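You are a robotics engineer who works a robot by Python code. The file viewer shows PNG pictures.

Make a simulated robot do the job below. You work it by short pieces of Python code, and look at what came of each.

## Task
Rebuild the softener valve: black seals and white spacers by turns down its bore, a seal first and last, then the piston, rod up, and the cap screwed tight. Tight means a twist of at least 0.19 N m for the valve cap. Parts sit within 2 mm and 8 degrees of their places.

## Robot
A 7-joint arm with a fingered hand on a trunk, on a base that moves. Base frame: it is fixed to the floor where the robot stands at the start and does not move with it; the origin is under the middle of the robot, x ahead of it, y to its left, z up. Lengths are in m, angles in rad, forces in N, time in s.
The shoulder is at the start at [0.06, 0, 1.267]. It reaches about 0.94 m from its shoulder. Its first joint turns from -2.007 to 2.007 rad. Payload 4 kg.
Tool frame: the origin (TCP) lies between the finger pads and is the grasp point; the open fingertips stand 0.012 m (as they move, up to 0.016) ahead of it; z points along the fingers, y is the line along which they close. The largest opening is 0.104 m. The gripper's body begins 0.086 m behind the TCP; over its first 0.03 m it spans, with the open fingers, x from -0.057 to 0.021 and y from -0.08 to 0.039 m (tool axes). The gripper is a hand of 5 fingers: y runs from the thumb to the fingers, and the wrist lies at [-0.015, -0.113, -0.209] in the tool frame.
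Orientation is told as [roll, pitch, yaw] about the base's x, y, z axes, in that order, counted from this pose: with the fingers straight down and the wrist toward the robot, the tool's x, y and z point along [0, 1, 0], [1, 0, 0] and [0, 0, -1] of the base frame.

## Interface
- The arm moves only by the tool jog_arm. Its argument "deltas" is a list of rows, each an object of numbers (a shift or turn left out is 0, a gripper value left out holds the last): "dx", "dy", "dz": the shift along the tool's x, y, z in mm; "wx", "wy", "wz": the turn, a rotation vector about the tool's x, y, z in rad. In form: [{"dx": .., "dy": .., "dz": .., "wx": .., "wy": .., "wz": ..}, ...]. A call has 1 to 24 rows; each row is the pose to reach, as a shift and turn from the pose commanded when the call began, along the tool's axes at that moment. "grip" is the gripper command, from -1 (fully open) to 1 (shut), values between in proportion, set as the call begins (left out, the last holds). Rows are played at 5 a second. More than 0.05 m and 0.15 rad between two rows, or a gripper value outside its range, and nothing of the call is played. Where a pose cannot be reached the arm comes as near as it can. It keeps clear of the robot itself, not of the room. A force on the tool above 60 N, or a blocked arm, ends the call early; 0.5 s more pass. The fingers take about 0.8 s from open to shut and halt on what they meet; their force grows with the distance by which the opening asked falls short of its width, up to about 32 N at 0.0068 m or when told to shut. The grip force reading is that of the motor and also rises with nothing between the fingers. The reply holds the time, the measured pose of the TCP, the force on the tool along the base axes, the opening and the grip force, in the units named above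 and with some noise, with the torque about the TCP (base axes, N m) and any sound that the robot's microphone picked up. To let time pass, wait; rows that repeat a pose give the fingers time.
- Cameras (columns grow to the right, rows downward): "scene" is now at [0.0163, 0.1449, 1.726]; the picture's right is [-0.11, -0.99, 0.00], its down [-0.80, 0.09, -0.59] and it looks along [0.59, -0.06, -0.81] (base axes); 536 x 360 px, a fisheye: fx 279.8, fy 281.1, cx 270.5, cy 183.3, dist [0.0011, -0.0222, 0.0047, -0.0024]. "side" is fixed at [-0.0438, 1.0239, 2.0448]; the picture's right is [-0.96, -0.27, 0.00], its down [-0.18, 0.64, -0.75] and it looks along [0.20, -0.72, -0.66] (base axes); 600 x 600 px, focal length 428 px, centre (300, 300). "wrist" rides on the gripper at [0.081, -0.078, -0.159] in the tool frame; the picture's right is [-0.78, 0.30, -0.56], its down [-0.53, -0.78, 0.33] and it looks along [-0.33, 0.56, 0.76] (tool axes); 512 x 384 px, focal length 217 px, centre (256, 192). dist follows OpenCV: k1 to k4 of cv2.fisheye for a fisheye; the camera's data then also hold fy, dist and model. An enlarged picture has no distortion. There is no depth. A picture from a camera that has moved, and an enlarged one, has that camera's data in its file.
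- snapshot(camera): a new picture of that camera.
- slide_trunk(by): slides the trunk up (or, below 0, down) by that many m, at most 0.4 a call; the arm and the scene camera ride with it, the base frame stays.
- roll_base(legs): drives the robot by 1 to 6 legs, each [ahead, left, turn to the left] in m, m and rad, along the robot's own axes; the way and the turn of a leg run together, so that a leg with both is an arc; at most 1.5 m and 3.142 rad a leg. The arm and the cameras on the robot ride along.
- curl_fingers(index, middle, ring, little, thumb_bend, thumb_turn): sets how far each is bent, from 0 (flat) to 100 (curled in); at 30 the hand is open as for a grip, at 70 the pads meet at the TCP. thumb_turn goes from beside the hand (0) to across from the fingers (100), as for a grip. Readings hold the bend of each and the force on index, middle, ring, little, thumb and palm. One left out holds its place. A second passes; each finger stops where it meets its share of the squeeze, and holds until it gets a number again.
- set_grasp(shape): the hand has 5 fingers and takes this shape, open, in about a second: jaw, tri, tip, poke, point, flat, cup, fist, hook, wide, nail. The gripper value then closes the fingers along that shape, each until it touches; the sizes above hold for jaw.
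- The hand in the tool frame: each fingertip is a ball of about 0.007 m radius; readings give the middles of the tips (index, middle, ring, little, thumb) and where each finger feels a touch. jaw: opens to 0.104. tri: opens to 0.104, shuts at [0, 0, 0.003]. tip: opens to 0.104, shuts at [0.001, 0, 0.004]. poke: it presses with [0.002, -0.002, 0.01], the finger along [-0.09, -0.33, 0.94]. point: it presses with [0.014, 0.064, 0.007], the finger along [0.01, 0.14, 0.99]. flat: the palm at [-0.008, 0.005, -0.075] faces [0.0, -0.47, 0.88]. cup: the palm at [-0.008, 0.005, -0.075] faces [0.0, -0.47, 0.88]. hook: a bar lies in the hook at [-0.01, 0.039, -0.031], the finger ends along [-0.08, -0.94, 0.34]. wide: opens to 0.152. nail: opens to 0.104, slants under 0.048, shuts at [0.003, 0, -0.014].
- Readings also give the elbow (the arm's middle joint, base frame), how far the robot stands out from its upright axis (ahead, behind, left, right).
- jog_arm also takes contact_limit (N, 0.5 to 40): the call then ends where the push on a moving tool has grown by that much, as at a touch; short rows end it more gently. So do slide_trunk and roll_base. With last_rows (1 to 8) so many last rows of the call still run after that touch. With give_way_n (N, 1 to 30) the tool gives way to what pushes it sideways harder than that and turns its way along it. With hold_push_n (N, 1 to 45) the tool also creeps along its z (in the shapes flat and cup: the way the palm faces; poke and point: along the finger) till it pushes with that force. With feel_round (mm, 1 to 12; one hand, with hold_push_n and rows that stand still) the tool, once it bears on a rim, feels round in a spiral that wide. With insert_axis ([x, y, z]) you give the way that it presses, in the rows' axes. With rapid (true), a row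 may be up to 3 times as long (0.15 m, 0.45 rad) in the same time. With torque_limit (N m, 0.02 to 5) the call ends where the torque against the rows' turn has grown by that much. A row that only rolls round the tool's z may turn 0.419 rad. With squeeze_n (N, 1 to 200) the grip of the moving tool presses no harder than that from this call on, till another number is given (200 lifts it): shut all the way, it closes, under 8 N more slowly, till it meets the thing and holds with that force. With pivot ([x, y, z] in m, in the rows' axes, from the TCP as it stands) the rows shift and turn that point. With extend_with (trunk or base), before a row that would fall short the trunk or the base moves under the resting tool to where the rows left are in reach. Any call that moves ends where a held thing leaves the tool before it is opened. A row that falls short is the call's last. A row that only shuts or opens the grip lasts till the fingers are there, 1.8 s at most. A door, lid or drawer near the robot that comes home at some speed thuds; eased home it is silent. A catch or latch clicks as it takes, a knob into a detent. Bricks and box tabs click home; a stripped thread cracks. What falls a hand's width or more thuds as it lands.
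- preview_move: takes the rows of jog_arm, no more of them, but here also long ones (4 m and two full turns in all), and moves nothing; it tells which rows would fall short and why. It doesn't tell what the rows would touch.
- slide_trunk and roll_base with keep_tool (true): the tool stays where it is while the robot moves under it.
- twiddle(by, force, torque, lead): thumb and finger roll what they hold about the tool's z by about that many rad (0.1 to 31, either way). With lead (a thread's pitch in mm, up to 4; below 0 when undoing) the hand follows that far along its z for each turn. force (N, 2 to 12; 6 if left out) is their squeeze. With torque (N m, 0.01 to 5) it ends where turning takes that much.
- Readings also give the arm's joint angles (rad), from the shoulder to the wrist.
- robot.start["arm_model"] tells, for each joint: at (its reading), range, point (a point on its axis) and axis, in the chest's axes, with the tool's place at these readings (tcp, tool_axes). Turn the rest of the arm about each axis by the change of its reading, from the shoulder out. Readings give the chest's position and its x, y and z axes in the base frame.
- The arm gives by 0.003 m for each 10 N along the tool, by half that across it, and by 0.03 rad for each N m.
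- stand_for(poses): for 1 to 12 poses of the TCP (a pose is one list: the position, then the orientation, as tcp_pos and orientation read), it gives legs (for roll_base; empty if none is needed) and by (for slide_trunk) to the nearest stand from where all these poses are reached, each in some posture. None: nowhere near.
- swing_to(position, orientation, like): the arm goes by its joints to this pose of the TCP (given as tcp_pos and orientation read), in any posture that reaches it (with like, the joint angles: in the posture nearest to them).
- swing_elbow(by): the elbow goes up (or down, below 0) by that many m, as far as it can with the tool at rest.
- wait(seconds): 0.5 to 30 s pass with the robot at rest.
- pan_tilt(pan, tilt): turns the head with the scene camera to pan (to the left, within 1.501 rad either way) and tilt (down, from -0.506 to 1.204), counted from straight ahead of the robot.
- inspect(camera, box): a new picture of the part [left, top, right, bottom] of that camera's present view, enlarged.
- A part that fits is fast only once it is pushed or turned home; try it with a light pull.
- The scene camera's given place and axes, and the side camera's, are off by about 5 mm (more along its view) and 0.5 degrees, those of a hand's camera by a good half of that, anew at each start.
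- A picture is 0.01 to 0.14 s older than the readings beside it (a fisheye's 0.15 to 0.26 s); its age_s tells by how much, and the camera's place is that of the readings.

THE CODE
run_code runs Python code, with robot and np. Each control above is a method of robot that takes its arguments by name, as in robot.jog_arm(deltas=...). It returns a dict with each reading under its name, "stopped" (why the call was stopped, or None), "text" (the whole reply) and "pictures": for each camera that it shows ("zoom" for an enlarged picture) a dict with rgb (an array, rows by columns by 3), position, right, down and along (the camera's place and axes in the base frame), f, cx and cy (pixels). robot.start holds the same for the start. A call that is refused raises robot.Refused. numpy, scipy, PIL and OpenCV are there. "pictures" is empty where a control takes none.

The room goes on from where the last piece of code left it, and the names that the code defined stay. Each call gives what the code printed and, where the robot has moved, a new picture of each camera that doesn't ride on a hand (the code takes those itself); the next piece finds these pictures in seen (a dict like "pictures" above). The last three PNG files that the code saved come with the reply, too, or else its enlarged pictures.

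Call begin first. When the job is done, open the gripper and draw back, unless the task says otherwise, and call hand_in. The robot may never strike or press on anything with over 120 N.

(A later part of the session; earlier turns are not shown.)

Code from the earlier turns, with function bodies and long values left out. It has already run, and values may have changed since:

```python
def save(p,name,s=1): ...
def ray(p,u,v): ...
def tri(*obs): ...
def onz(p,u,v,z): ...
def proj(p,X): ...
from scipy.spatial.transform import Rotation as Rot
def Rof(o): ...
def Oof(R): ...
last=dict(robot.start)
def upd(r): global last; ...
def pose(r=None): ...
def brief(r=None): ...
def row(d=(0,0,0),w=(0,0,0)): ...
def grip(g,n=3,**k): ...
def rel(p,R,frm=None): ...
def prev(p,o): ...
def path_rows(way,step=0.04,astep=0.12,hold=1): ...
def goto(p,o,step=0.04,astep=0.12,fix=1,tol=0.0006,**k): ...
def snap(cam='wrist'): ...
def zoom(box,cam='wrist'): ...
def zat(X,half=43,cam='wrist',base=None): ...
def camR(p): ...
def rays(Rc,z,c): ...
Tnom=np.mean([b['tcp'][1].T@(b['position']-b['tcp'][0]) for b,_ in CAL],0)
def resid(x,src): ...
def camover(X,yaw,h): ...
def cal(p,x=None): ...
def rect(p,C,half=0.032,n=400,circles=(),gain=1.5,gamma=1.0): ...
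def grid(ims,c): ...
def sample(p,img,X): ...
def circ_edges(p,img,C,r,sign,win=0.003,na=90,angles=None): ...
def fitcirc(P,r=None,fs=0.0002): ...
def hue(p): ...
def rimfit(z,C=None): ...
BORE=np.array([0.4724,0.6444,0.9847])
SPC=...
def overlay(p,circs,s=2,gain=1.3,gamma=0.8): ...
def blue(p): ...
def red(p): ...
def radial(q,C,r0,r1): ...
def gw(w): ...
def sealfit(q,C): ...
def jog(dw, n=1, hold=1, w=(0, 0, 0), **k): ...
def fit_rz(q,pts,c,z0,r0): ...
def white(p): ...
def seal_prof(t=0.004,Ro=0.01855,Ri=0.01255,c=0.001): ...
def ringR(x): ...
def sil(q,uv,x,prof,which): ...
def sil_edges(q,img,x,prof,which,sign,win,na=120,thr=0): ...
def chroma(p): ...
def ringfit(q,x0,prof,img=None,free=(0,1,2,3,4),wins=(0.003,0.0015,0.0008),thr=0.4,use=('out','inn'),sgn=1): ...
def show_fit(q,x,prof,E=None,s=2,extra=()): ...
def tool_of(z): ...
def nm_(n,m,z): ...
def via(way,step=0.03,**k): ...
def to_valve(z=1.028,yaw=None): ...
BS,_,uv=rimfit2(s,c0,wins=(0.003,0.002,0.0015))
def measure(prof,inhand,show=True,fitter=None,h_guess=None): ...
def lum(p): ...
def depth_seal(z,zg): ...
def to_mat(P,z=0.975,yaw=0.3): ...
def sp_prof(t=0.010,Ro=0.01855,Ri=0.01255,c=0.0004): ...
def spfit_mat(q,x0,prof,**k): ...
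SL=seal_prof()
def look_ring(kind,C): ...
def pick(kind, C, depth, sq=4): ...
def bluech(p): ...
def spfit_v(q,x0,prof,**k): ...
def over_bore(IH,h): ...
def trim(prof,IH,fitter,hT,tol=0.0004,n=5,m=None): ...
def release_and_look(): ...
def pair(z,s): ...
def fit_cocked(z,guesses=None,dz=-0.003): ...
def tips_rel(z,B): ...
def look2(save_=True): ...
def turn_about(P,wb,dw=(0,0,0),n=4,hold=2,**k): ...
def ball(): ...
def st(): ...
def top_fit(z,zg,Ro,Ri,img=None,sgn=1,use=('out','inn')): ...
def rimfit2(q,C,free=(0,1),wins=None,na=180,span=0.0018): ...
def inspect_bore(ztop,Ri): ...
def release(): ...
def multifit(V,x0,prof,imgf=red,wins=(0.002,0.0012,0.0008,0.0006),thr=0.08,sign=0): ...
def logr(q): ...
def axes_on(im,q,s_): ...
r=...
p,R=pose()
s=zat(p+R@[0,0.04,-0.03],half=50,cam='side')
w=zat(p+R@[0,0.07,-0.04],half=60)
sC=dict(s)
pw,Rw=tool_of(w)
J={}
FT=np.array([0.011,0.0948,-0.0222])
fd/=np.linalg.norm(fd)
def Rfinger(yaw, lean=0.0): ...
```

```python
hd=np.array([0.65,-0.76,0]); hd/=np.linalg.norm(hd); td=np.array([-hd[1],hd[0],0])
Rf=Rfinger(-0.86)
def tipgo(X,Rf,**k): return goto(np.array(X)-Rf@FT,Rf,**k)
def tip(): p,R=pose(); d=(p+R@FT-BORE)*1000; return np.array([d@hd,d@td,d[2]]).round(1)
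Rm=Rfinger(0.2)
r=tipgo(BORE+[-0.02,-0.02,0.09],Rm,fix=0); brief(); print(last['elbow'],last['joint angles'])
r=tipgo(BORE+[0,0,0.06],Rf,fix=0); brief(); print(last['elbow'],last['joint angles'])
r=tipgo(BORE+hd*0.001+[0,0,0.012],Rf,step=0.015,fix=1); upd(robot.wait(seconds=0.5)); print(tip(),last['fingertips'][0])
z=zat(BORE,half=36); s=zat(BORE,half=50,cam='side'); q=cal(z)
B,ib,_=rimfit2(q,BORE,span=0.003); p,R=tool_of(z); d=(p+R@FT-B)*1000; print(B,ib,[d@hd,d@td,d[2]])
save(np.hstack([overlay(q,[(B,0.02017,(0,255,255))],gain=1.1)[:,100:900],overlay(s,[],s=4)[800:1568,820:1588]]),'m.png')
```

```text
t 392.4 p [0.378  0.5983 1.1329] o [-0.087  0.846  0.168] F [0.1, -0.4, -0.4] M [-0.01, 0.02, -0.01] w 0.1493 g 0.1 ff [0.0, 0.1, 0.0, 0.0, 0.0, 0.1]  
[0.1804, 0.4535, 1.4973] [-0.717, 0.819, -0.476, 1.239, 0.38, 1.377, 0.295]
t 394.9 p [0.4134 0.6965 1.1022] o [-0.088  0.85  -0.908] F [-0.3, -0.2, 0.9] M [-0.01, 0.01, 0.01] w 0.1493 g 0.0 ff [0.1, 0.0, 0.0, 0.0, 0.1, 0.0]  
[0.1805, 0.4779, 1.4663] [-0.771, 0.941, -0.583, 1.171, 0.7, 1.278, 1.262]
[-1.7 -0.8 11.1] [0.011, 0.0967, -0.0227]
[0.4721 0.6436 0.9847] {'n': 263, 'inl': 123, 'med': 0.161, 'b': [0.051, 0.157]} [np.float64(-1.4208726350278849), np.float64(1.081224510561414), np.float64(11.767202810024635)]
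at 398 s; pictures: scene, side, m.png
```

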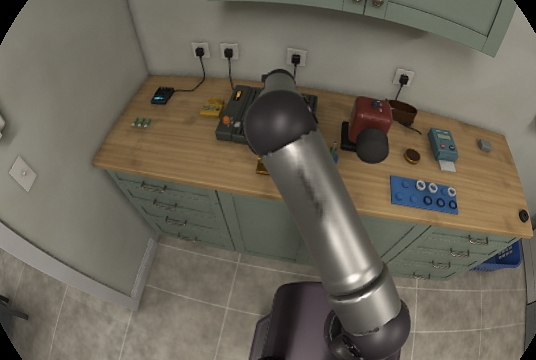

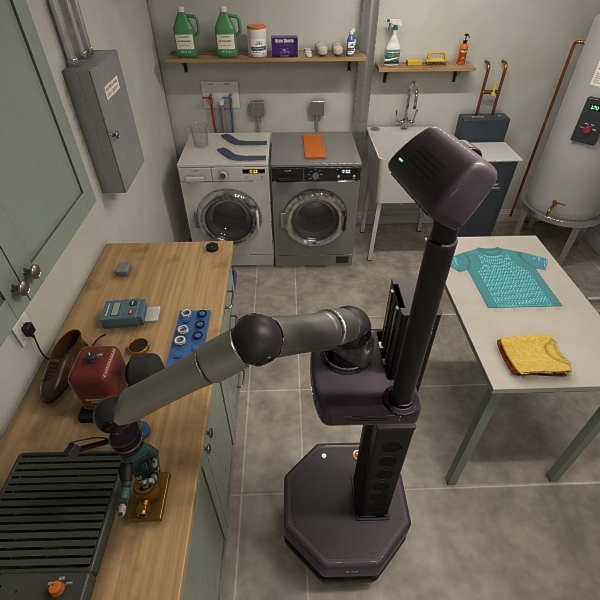

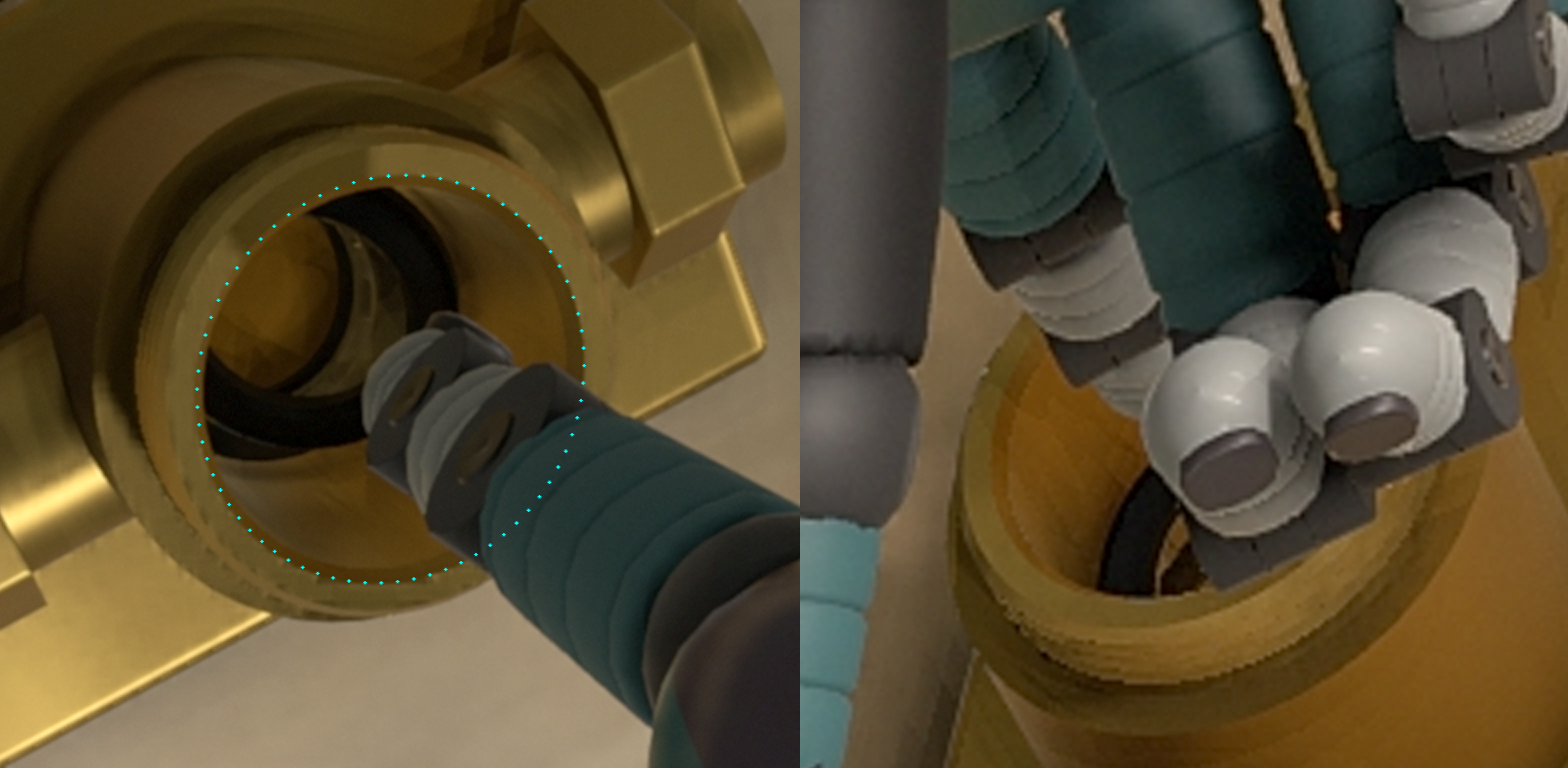

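```python
ims=[]
def st(img=True):
    r=last; print(tip(),r['stopped'],r['finger forces'],r.get('mean force'),r.get('touch') and r['touch'][0],r['fingertips'][0])
    if img:
        z=zat(BORE+[0,0,-0.015],half=32); ims.append(overlay(z,[],s=1,gain=1.3,gamma=0.6))
r=jog(hd*0.0024+[0,0,-0.02],n=5,hold=2,contact_limit=2); st()
r=jog([0,0,-0.02],n=5,hold=2,contact_limit=2); st()
for i in range(4):
    t=tip()
    if t[2]<-49.5 or last['stopped'] or max(last['finger forces'])>0.6: break
    r=jog([0,0,-min(0.006,(t[2]+51)/1000)],n=3,hold=2,contact_limit=2); st()
save(grid(ims,3),'m.png')
```

```text
[ 1.2 -0.2 -8.1] None [0.0, 0.1, 0.1, 0.1, 0.1, 0.1] [-0.23, 0.1, -0.33] None [0.011, 0.0967, -0.0227]
[  1.5   0.1 -27.7] None [0.1, 0.0, 0.0, 0.1, 0.0, 0.0] [0.02, 0.16, -0.21] None [0.011, 0.0967, -0.0227]
[  1.6   0.3 -35.5] None [0.0, 0.1, 0.0, 0.0, 0.0, 0.0] [-0.32, -0.14, 0.31] None [0.011, 0.0967, -0.0227]
[  2.1  -0.1 -40.5] None [0.1, 0.0, 0.1, 0.0, 0.0, 0.1] [0.06, -0.13, 0.31] None [0.011, 0.0967, -0.0227]
[  2.1  -0.7 -46.3] None [0.1, 0.0, 0.0, 0.1, 0.1, 0.0] [-0.25, 0.12, -0.15] None [0.011, 0.0967, -0.0227]
[  2.4   0.3 -51.1] None [0.0, 0.0, 0.0, 0.0, 0.0, 0.0] [0.08, 0.08, -0.14] None [0.011, 0.0967, -0.0227]
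at 406 s; pictures: scene, side, m.png
```

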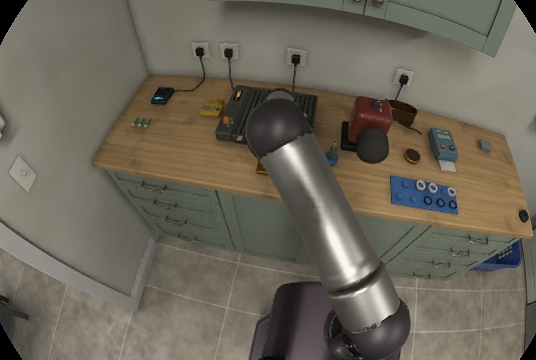

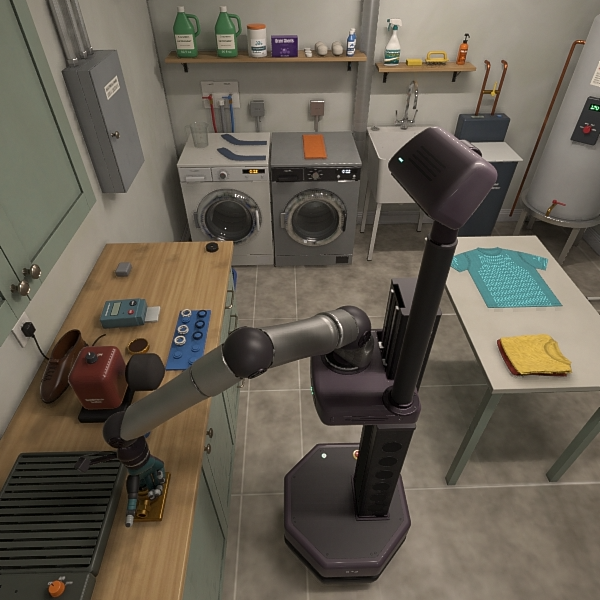

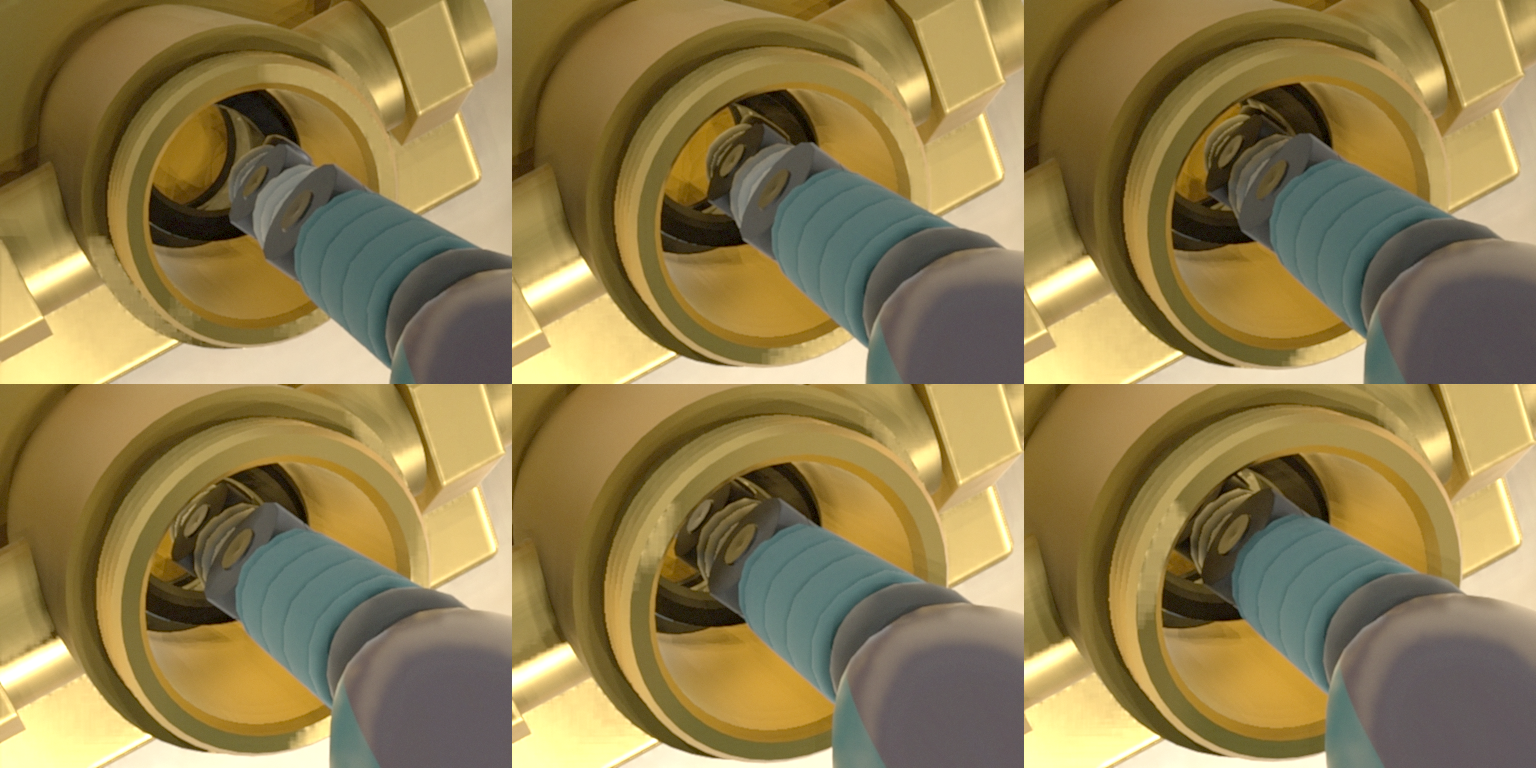

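```python
ims=[]
r=jog(-hd*0.003+[0,0,-0.0007],n=2,hold=2,contact_limit=2); st()
for i in range(7):
    r=jog(-hd*0.001,n=1,hold=3,contact_limit=3); st()
    if r['stopped'] or max(r['finger forces'])>0.9: break
save(grid(ims[-6:],3),'m.png')
```

```text
[ -2.1   0.1 -52.6] None [0.0, 0.0, 0.1, 0.0, 0.1, 0.0] [-0.04, 0.15, 0.0] None [0.011, 0.0967, -0.0227]
[ -2.1   0.1 -53.7] None [0.1, 0.1, 0.0, 0.1, 0.1, 0.1] [0.44, 0.07, 0.07] None [0.011, 0.0967, -0.0227]
[ -4.2   0.5 -52.1] None [0.1, 0.0, 0.1, 0.1, 0.0, 0.0] [0.18, 0.3, 0.05] None [0.011, 0.0967, -0.0227]
[ -5.1   0.  -51.9] None [0.3, 0.0, 0.0, 0.0, 0.0, 0.1] [0.1, 0.07, -0.28] None [0.0104, 0.0956, -0.0241]
[ -3.6   0.6 -52.5] None [0.2, 0.0, 0.0, 0.0, 0.1, 0.0] [-0.11, -0.34, 0.17] None [0.0104, 0.0956, -0.0241]
[ -6.9  -1.  -51.7] None [0.1, 0.0, 0.0, 0.0, 0.0, 0.0] [0.07, 0.06, -0.06] None [0.0104, 0.0956, -0.0241]
[ -7.8  -1.2 -51.4] None [0.1, 0.0, 0.0, 0.0, 0.1, 0.0] [0.18, 0.03, -0.42] None [0.0104, 0.0956, -0.0241]
[ -7.9  -0.3 -52.3] None [0.0, 0.0, 0.1, 0.1, 0.1, 0.0] [-0.15, -0.27, 0.32] None [0.0104, 0.0956, -0.0241]
at 416 s; pictures: scene, side, m.png
```

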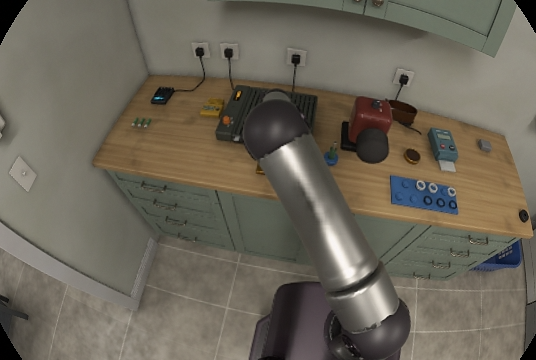

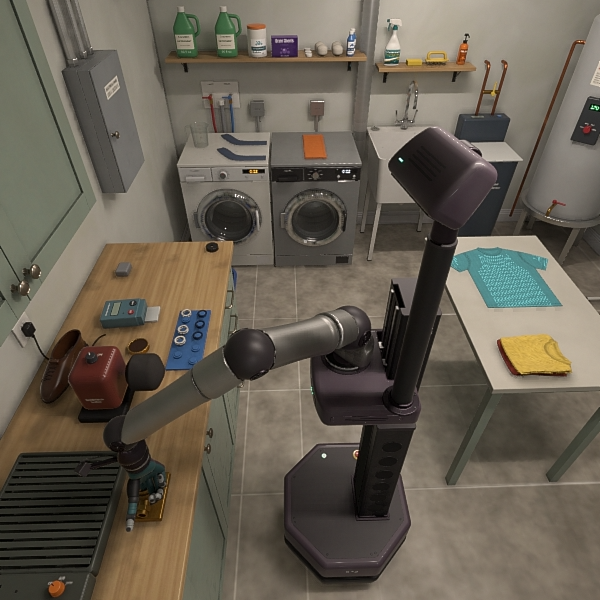

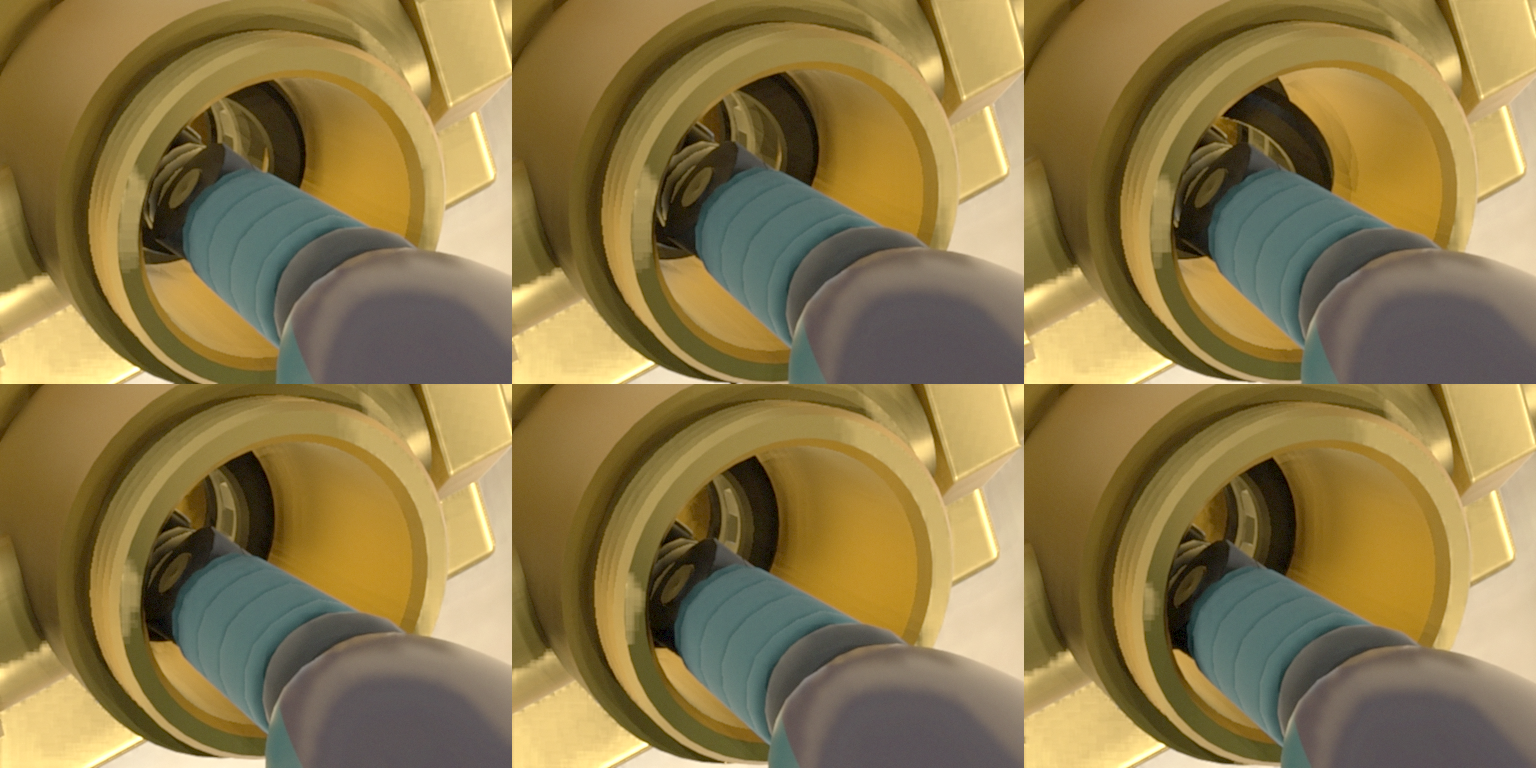

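```python
ims=[]
r=jog(hd*0.007,n=3,hold=2,contact_limit=2); st(False)
r=jog([0,0,0.07],n=10,hold=1,contact_limit=3); st(False)
def finger_look(ztop,Ri):
    # view with the wrist camera straight above the bore
    R=pose()[1]; off=R@Tnom; out=[]
    for sh in ([0,0],[-0.03,0.0]):
        T=np.array([BORE[0]+sh[0]-off[0],BORE[1]+sh[1]-off[1],0]); T[2]=BORE[2]+0.035-(R@FT)[2]
        goto(T,R,fix=0); upd(robot.wait(seconds=0.5))
        z=zat(BORE,half=32); q=cal(z); B,ib,_=rimfit2(q,BORE,free=(0,1,2),span=0.002); print(B,ib['inl'],q['position']-B); out.append((q,B))
    save(np.hstack([rect(q,B+[0,0,ztop],half=0.028,n=600,circles=[Ri,0.0185],gain=1.2,gamma=0.6) for q,B in out]),'z1.png'); return out
r=tipgo(BORE+[0,0,0.05],Rfinger(0.3),fix=0)
V=finger_look(-0.046,0.01255)
x,info,Es=multifit(V,np.r_[0,0,-0.047,0,0],SL,imgf=logr,sign=1,thr=0.2); print((x[:3]*1000).round(1),x[3:],info)
```

```text
[ -1.6  -0.4 -50.9] None [0.0, 0.0, 0.0, 0.0, 0.0, 0.0] [0.06, -0.1, -0.01] None [0.0104, 0.0956, -0.0241]
[-0.6 -1.1 17.5] None [0.0, 0.0, 0.0, 0.0, 0.0, 0.1] None None [0.0104, 0.0956, -0.0241]
[0.4722 0.6439 0.9868] 248 [ 0.0006 -0.003   0.2481]
[0.4722 0.6446 0.9861] 323 [-0.0304 -0.0025  0.2477]
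[ -0.3   0.4 -50.3] [-0.0185 -0.0691] {'n': 370, 'inl': 236}
at 426 s; pictures: scene, side, z1.png
```

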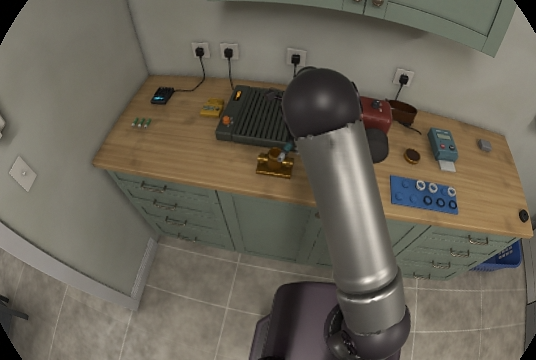

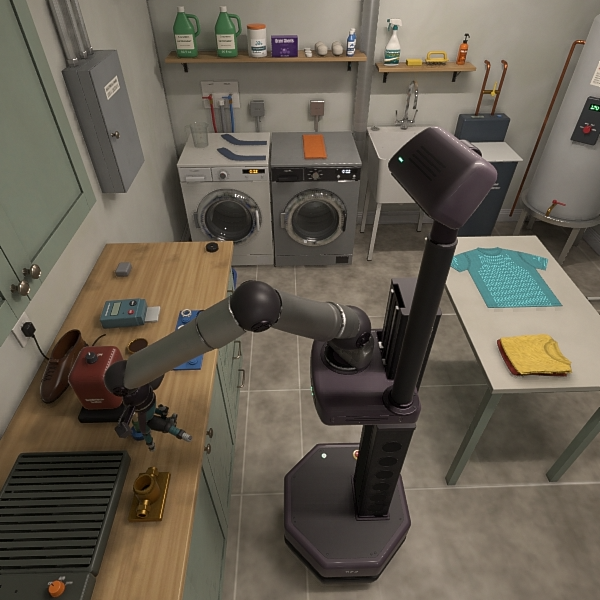

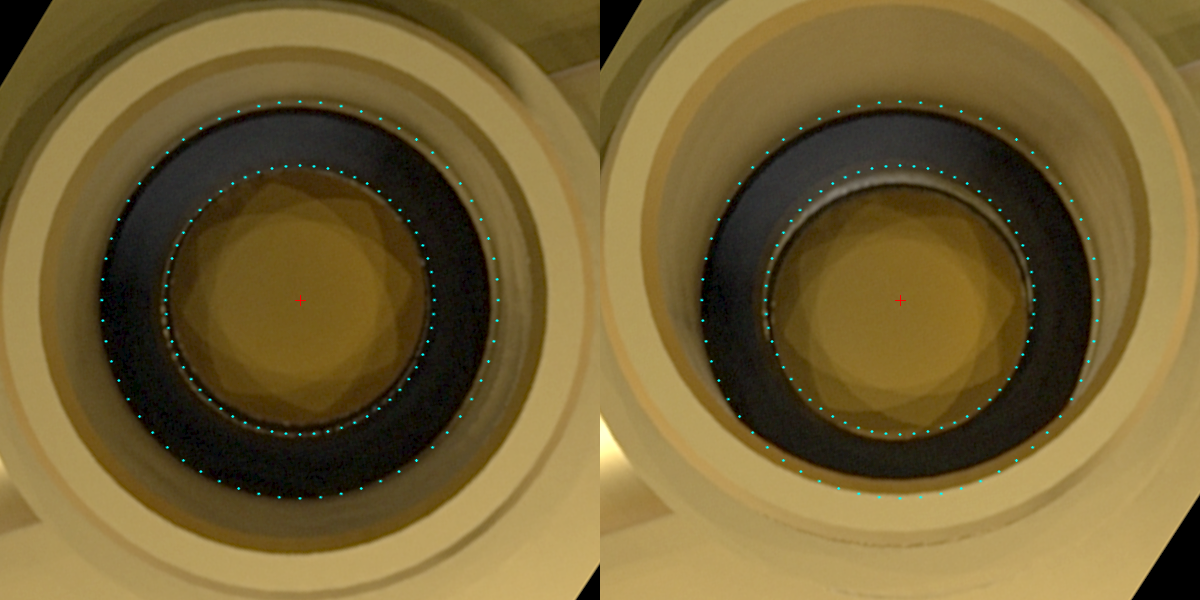

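```python
goto([0.45,0.60,1.07],[0,0,0.4],fix=0)
upd(robot.set_grasp(shape='tip')); upd(robot.wait(seconds=1)); r=grip(gw(0.05),n=6); print(r['fingertips'],r['bend'])
SP=sp_prof(0.010,0.01868,0.0133)   # apparent size of the white part in the wrist pictures
def look_ring(kind,C,zs=None):
    z=zat(C,half=38); q=cal(z); p,R=tool_of(z)
    if kind=='seal':
        x,info,E=ringfit(q,np.r_[C,0,0],SL,free=(0,1),wins=(0.004,0.002,0.001),use=('out',)); x3,i3,E=ringfit(q,x,SL,free=(0,1,2),wins=(0.001,0.0007),use=('out',))
    else:
        x,info,E=spfit_mat(q,np.r_[C,0,0],SP,free=(0,1),wins=(0.004,0.002,0.001)); x3,i3,E=spfit_mat(q,x,SP,free=(0,1,2),wins=(0.001,0.0007))
    d=x3[:3]-q['position']; d=d/d[2]
    dz_pic=C[2]-p[2]; dz_arm=C[2]-pose()[0][2]; dz_size=x3[2]-p[2]
    dz=(dz_pic+dz_arm+dz_size)/3
    relm=x3[:3]-p+d*(dz-dz_size)
    print(' ring',x3[:3].round(4),i3,'dz pic/arm/size',np.round(np.array([dz_pic,dz_arm,dz_size])*1000,1),'in tool',(R.T@relm*1000).round(2))
    return relm,i3,(q,x3,E)
def pick(kind,C,depth,sq=4,xy=(0.0,-0.0008)):
    prof=SL if kind=='seal' else SP
    relm,info,_=look_ring(kind,C)
    if info['inl']<55 or np.linalg.norm(relm[:2])>0.008: print('unsure'); save(show_fit(_[0],_[1],prof,_[2]),'z1.png'); return None
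    R=pose()[1]; want=R@np.array([xy[0],xy[1],depth])
    d=relm-want
    jog([d[0],d[1],0],hold=0)
    r=jog([0,0,d[2]+0.001],n=4,hold=3,contact_limit=3)
    if r['stopped']: brief(); return None
    for it in range(7):
        relm,info,_=look_ring(kind,C); d=relm-want; dt=R.T@d
        if (abs(dt[0])<0.00035 and abs(dt[1])<0.001 and abs(dt[2])<0.0005) or np.linalg.norm(d)>0.005 or it==6: break
        r=jog(d*0.7,hold=3)
    brief()
    if np.linalg.norm(d)>0.002: print('unsure'); save(show_fit(_[0],_[1],prof,_[2]),'z1.png'); return None
    r=grip(1,n=8,squeeze_n=sq); brief(); print(r['fingertips'][0],r['fingertips'][4],r.get('touch'))
    r=jog([0,0,0.012],n=4,hold=2); brief()
    return inhand(kind,depth)
def inhand(kind,depth):
    prof=SL if kind=='seal' else SP
    z=zat(pose()[0],half=38); q=cal(z); p,R=tool_of(z)
    x,info,E=(ringfit if kind=='seal' else spfit_mat)(q,np.r_[p+R@[0.0,-0.0007,depth],0,0],prof)
    ih=R.T@(x[:3]-p); n=R.T@ringR(x)[:,2]
    print('in hand',(ih*1000).round(2),'normal in tool',n.round(3),info)
    save(show_fit(q,x,prof,E),'z1.png')
    return ih,n
C=np.r_[SPC[1][:2]+[0.001,0],0.923]
r=to_mat(C,z=0.958); upd(robot.wait(seconds=0.5)); brief()
res=pick('spacer',C,0.0078,sq=3)
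upd(robot.wait(seconds=3)); res=inhand('spacer',0.008); print(last['touch'],last['fingertips'])
```

```text
[[0.0003, 0.0322, 0.0042], [-0.0089, -0.0034, -0.0467], [-0.0245, -0.007, -0.0546], [-0.0375, -0.008, -0.0617], [0.0006, -0.0331, 0.003]] [51.0, 93.0, 95.0, 96.0, 51.0, 100.0]
t 438.6 p [0.6511 0.1276 0.9564] o [-0.002 -0.002  0.303] F [0.0, -0.3, 0.0] M [0.02, 0.02, -0.02] w 0.0493 g 0.1 ff [0.0, 0.0, 0.2, 0.0, 0.1, 0.1]  
 ring [0.6497 0.1279 0.9232] {'n': 238, 'inl': 184, 'med': 0.081} dz pic/arm/size [-35.  -33.4 -34.8] in tool [ 0.13 -0.96 34.38]
 ring [0.65   0.1262 0.922 ] {'n': 238, 'inl': 181, 'med': 0.08} dz pic/arm/size [ -8.2 -10.2  -9.3] in tool [-1.18 -0.93  9.24]
 ring [0.6505 0.127  0.9236] {'n': 239, 'inl': 178, 'med': 0.081} dz pic/arm/size [-9.1 -8.3 -8.6] in tool [ 0.84 -1.15  8.65]
 ring [0.6486 0.1271 0.9237] {'n': 239, 'inl': 180, 'med': 0.085} dz pic/arm/size [-9.2 -9.1 -8.5] in tool [-0.31 -0.57  8.92]
 ring [0.6506 0.1265 0.9229] {'n': 239, 'inl': 179, 'med': 0.087} dz pic/arm/size [-7.5 -7.2 -7.6] in tool [-0.11 -1.66  7.42]
t 443.4 p [0.6519 0.127  0.9302] o [-0.002 -0.002  0.303] F [0.8, 0.1, 0.5] M [0.03, -0.01, 0.0] w 0.0493 g 0.0 ff [0.0, 0.0, 0.1, 0.0, 0.0, 0.0]  
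t 446.0 p [0.6519 0.1271 0.9302] o [-0.002 -0.002  0.303] F [0.9, 1.1, -0.8] M [0.01, 0.01, 0.04] w 0.0334 g 3.0 ff [3.1, 0.0, 0.0, 0.0, 3.1, 0.0]  
[-0.0002, 0.0233, 0.0041] [-0.0006, -0.0255, 0.003] [[-0.0004, 0.0172, 0.0036], None, None, None, [0.0005, -0.0188, 0.004]]
t 447.3 p [0.6509 0.1276 0.9433] o [-0.002 -0.002  0.303] F [-0.6, -0.5, -0.2] M [-0.03, 0.01, -0.02] w 0.0334 g 2.6 ff [3.1, 0.0, 0.1, 0.1, 3.1, 0.0]  
in hand [-0.73 -1.21  7.43] normal in tool [ 0.002 -0.016 -1.   ] {'n': 218, 'inl': 193, 'med': 0.044}
in hand [-1.29 -1.22  7.36] normal in tool [ 0.009 -0.014 -1.   ] {'n': 218, 'inl': 194, 'med': 0.043}
[[0.0003, 0.0161, 0.0041], None, None, None, [-0.0014, -0.0186, 0.0037]] [[-0.0002, 0.0233, 0.0041], [-0.0092, -0.0045, -0.0528], [-0.0253, -0.0063, -0.0605], [-0.0365, -0.0068, -0.0661], [-0.0011, -0.0245, 0.0033]]
at 450 s; pictures: scene, side, z1.png
```

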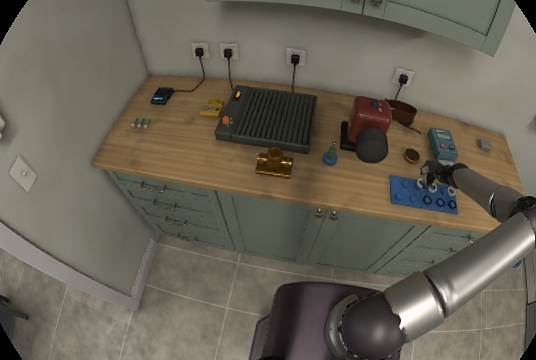

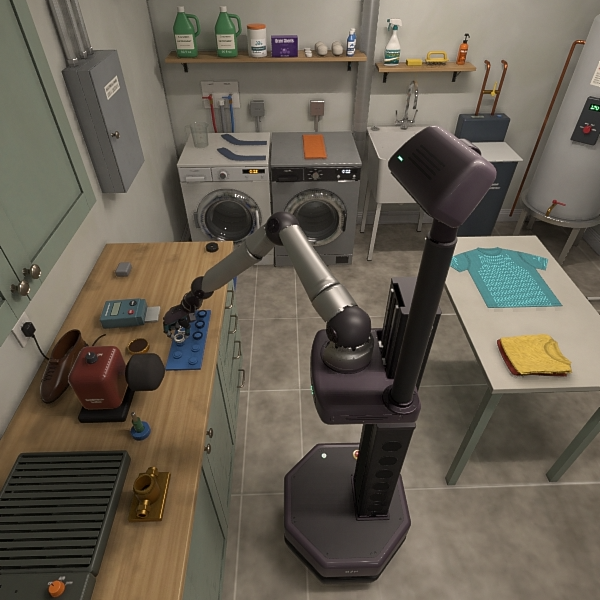

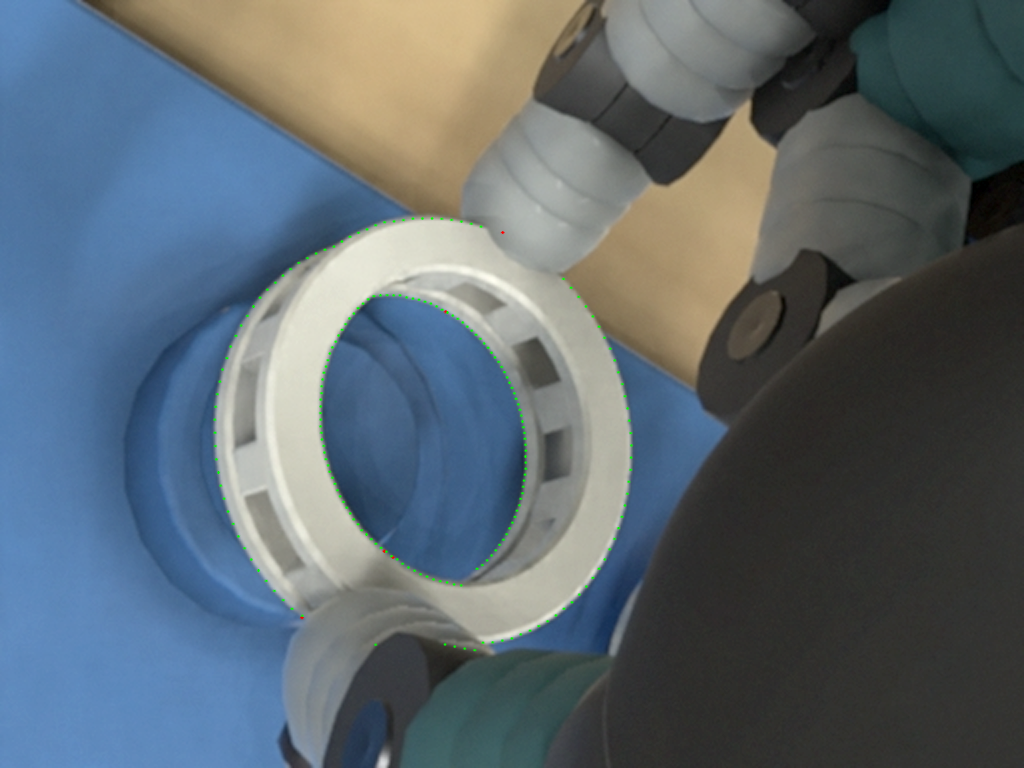

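```python
for i in range(3):
    upd(robot.wait(seconds=3)); res=inhand('spacer',0.008); print(last['fingertips'][0],last['fingertips'][4],last['finger forces'])
```

```text
in hand [-0.65 -1.12  7.9 ] normal in tool [ 0.004 -0.039 -0.999] {'n': 216, 'inl': 189, 'med': 0.037}
[-0.0002, 0.0233, 0.0041] [0.0004, -0.024, 0.0029] [3.2, 0.0, 0.1, 0.0, 2.9, 0.0]
in hand [-0.84 -1.18  7.72] normal in tool [ 0.005 -0.033 -0.999] {'n': 216, 'inl': 196, 'med': 0.042}
[-0.0002, 0.0233, 0.0041] [-0.0002, -0.0248, 0.0032] [3.1, 0.0, 0.1, 0.0, 3.0, 0.0]
in hand [-0.86 -1.16  7.76] normal in tool [ 0.005 -0.033 -0.999] {'n': 216, 'inl': 197, 'med': 0.044}
[-0.0002, 0.0233, 0.0041] [-0.0002, -0.0248, 0.0032] [3.1, 0.0, 0.1, 0.0, 3.1, 0.0]
at 459 s; pictures: scene, side, z1.png
```

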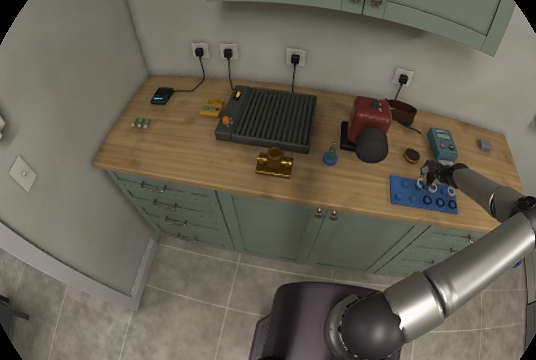

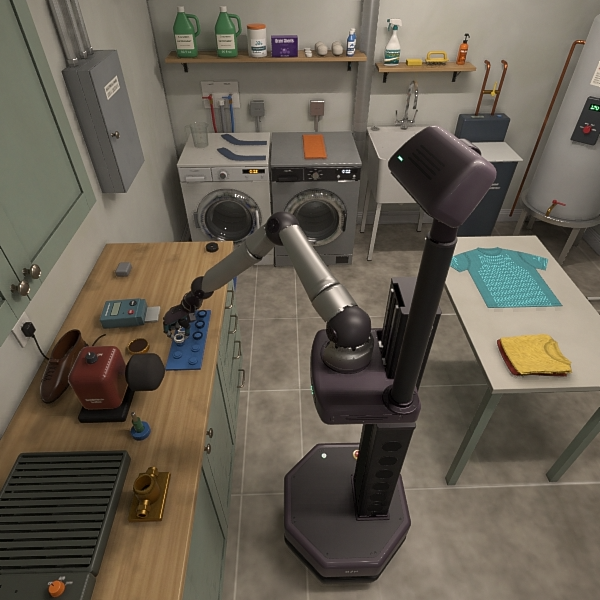

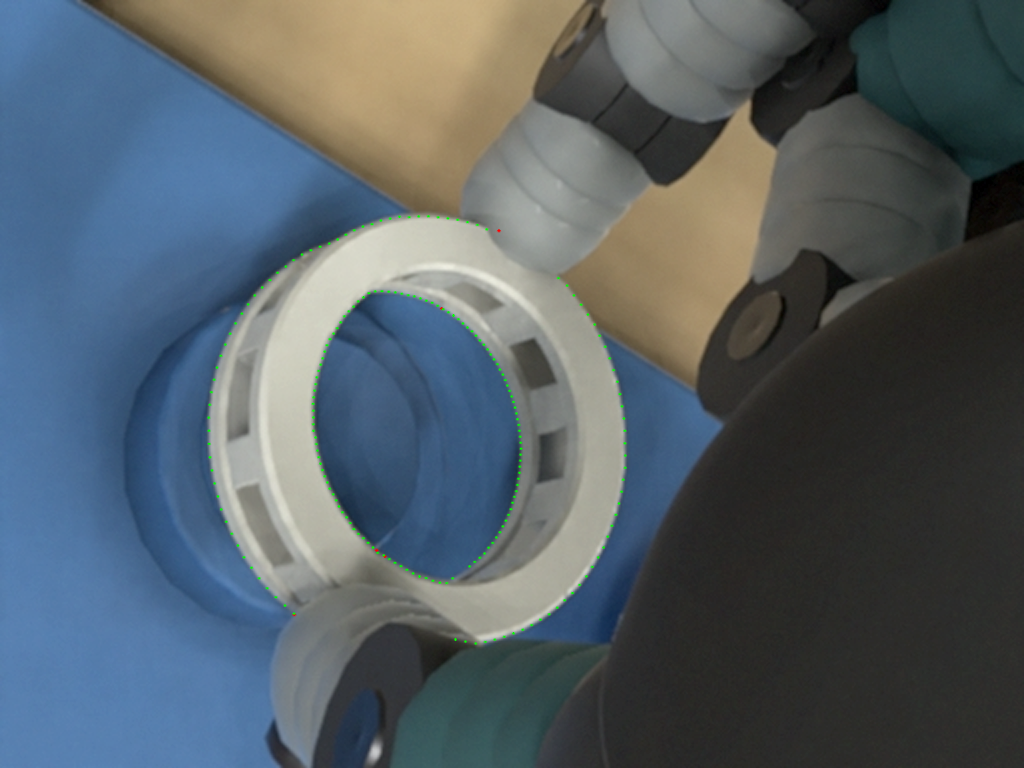

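```python
IH=np.array([-0.00085,-0.00117,0.0077])
r=over_bore(IH,0.0105); upd(robot.wait(seconds=0.5)); brief()
ok=trim(SP,IH,spfit_v,0.0068,tol=0.0005,n=5); print(ok)
if ok: ok=trim(SP,IH,spfit_v,0.003,tol=0.0004,n=5); print(ok)
```

```text
t 470.0 p [0.4717 0.6466 1.0045] o [-0.002  0.004  0.893] F [0.1, -0.1, -0.3] M [0.04, -0.01, 0.0] w 0.0323 g 3.4 ff [3.0, 0.1, 0.0, 0.0, 2.8, 0.0]  
inhand [-0.83 -1.02  7.84] tilt [ 0.016 -0.03 ] 199 | rim [0.4726 0.6452 0.9847] 70 z by size 0.9856
  wrist rel [-1.72  0.4  11.32] side rel [-1.7   0.94 11.32] 138 joint dh -1.21 [-0.98  0.46] [-1.11  0.5 ]
  -> off [-1.31  0.56] h 10.59 F [-0.01, 0.29, 0.17] [3.0, 0.1, 0.0, 0.0, 2.8, 0.0]
inhand [-0.87 -1.    7.91] tilt [ 0.016 -0.03 ] 198 | rim [0.4729 0.6448 0.9847] 83 z by size 0.9858
  wrist rel [-0.22 -0.08  8.69] side rel [-0.17  0.64  8.69] 140 joint dh -1.64 [0.79 0.01] [0.63 0.06]
  -> off [0.35 0.13] h 7.79 F [-0.25, 0.01, 0.04] [3.0, 0.0, 0.0, 0.0, 2.9, 0.0]
inhand [-0.86 -1.    7.91] tilt [ 0.015 -0.029] 191 | rim [0.4711 0.6437 0.9847] 83 z by size 0.9831
  wrist rel [-0.01 -0.39  5.96] side rel [-0.01 -0.52  5.96] 124 joint dh 0.29 [-0.19 -0.4 ] [-0.15 -0.42]
  -> off [-0.11 -0.43] h 6.13 F [0.0, 0.08, -0.05] [3.0, 0.1, 0.1, 0.1, 2.9, 0.0]
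True
inhand [-0.86 -1.01  7.9 ] tilt [ 0.015 -0.029] 192 | rim [0.4711 0.6437 0.9847] 81 z by size 0.9834
  wrist rel [-0.01 -0.37  5.96] side rel [-0.01 -0.52  5.96] 123 joint dh 0.33 [-0.21 -0.39] [-0.17 -0.4 ]
  -> off [-0.12 -0.42] h 6.15 F [0.0, 0.08, -0.05] [3.0, 0.1, 0.1, 0.1, 2.9, 0.0]
inhand [-0.78 -1.08  7.74] tilt [ 0.018 -0.029] 186 | rim [0.4722 0.6447 0.9847] 78 z by size 0.9845
  wrist rel [-0.65 -0.09  4.92] side rel [-0.62  0.5   4.92] 115 joint dh -1.31 [ 0.18 -0.02] [0.02 0.03]
  -> off [-0.2   0.09] h 4.13 F [0.19, 0.18, -0.05] [3.1, 0.0, 0.0, 0.0, 2.8, 0.0]
inhand [-0.77 -1.09  7.73] tilt [ 0.017 -0.03 ] 181 | rim [0.4724 0.6454 0.9847] 84 z by size 0.9843
  wrist rel [ 0.11 -0.04  2.86] side rel [0.17 0.06 2.86] 109 joint dh -0.26 [ 0.28 -0.03] [ 0.3  -0.04]
  -> off [ 0.23 -0.02] h 2.7 F [0.08, 0.13, -0.18] [3.0, 0.0, 0.0, 0.1, 2.8, 0.0]
True
at 475 s; pictures: scene, side, m.png
```

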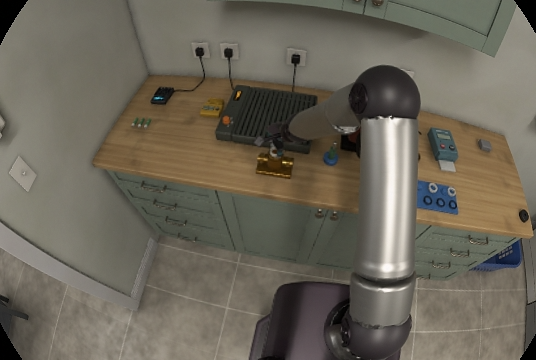

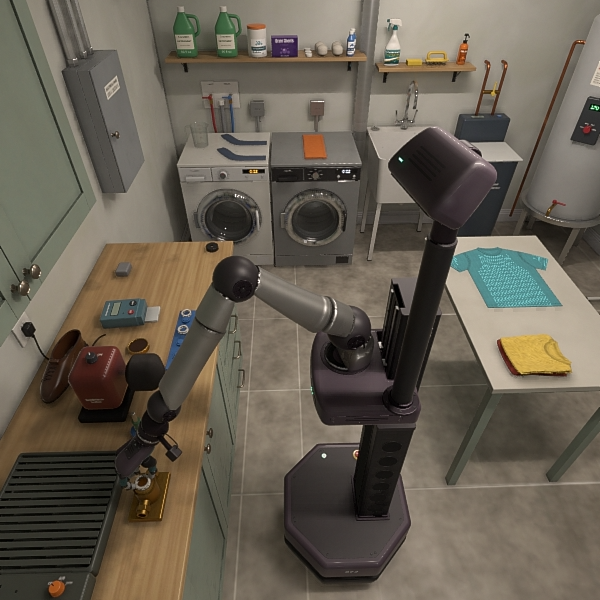

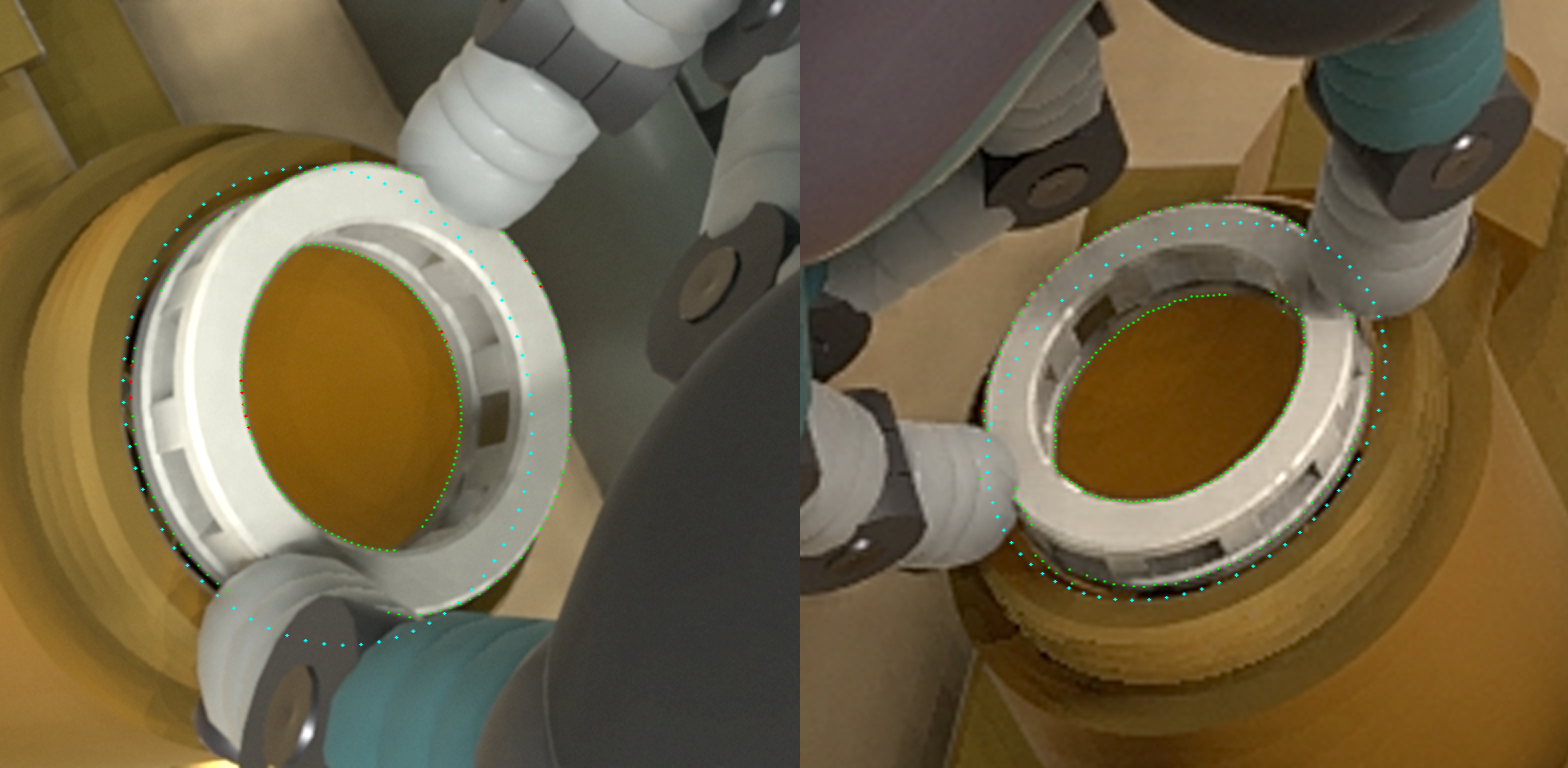

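```python
for i in range(4):
    r=jog([-0.00005,0,-0.0006],hold=4,contact_limit=3); print(r['tcp_pos'],r.get('mean force'),r['finger forces'],r['touch'],r['stopped'])
    if r['stopped'] or r['mean force'][2]>0.6: break
m=measure(SP,IH,fitter=spfit_v)
```

```text
[0.4733, 0.6463, 0.9957] [-0.34, 0.04, 0.56] [2.9, 0.0, 0.1, 0.0, 3.2, 0.1] [[-0.0002, 0.0174, 0.0035], None, None, None, [-0.0002, -0.0185, 0.0049]] None
[0.4733, 0.6463, 0.9957] [-0.84, 0.23, 0.5] [2.9, 0.0, 0.0, 0.0, 3.2, 0.0] [[0.0, 0.0169, 0.0037], None, None, None, [-0.0003, -0.0184, 0.0058]] None
[0.4734, 0.6463, 0.9952] [-1.25, 0.04, 1.22] [3.1, 0.1, 0.0, 0.0, 3.5, 0.1] [[0.0005, 0.0179, 0.0036], None, None, None, [-0.0006, -0.0189, 0.0053]] None
inhand [-0.55 -1.45  7.35] tilt [ 0.005 -0.063] 159 | rim [0.4726 0.6455 0.9847] 73 z by size 0.9857
  wrist rel [-0.26 -0.21  2.4 ] side rel [-0.21  0.17  2.4 ] 92 joint dh -0.85 [ 0.29 -0.17] [ 0.2  -0.14]
at 478 s; pictures: scene, side, m.png
```

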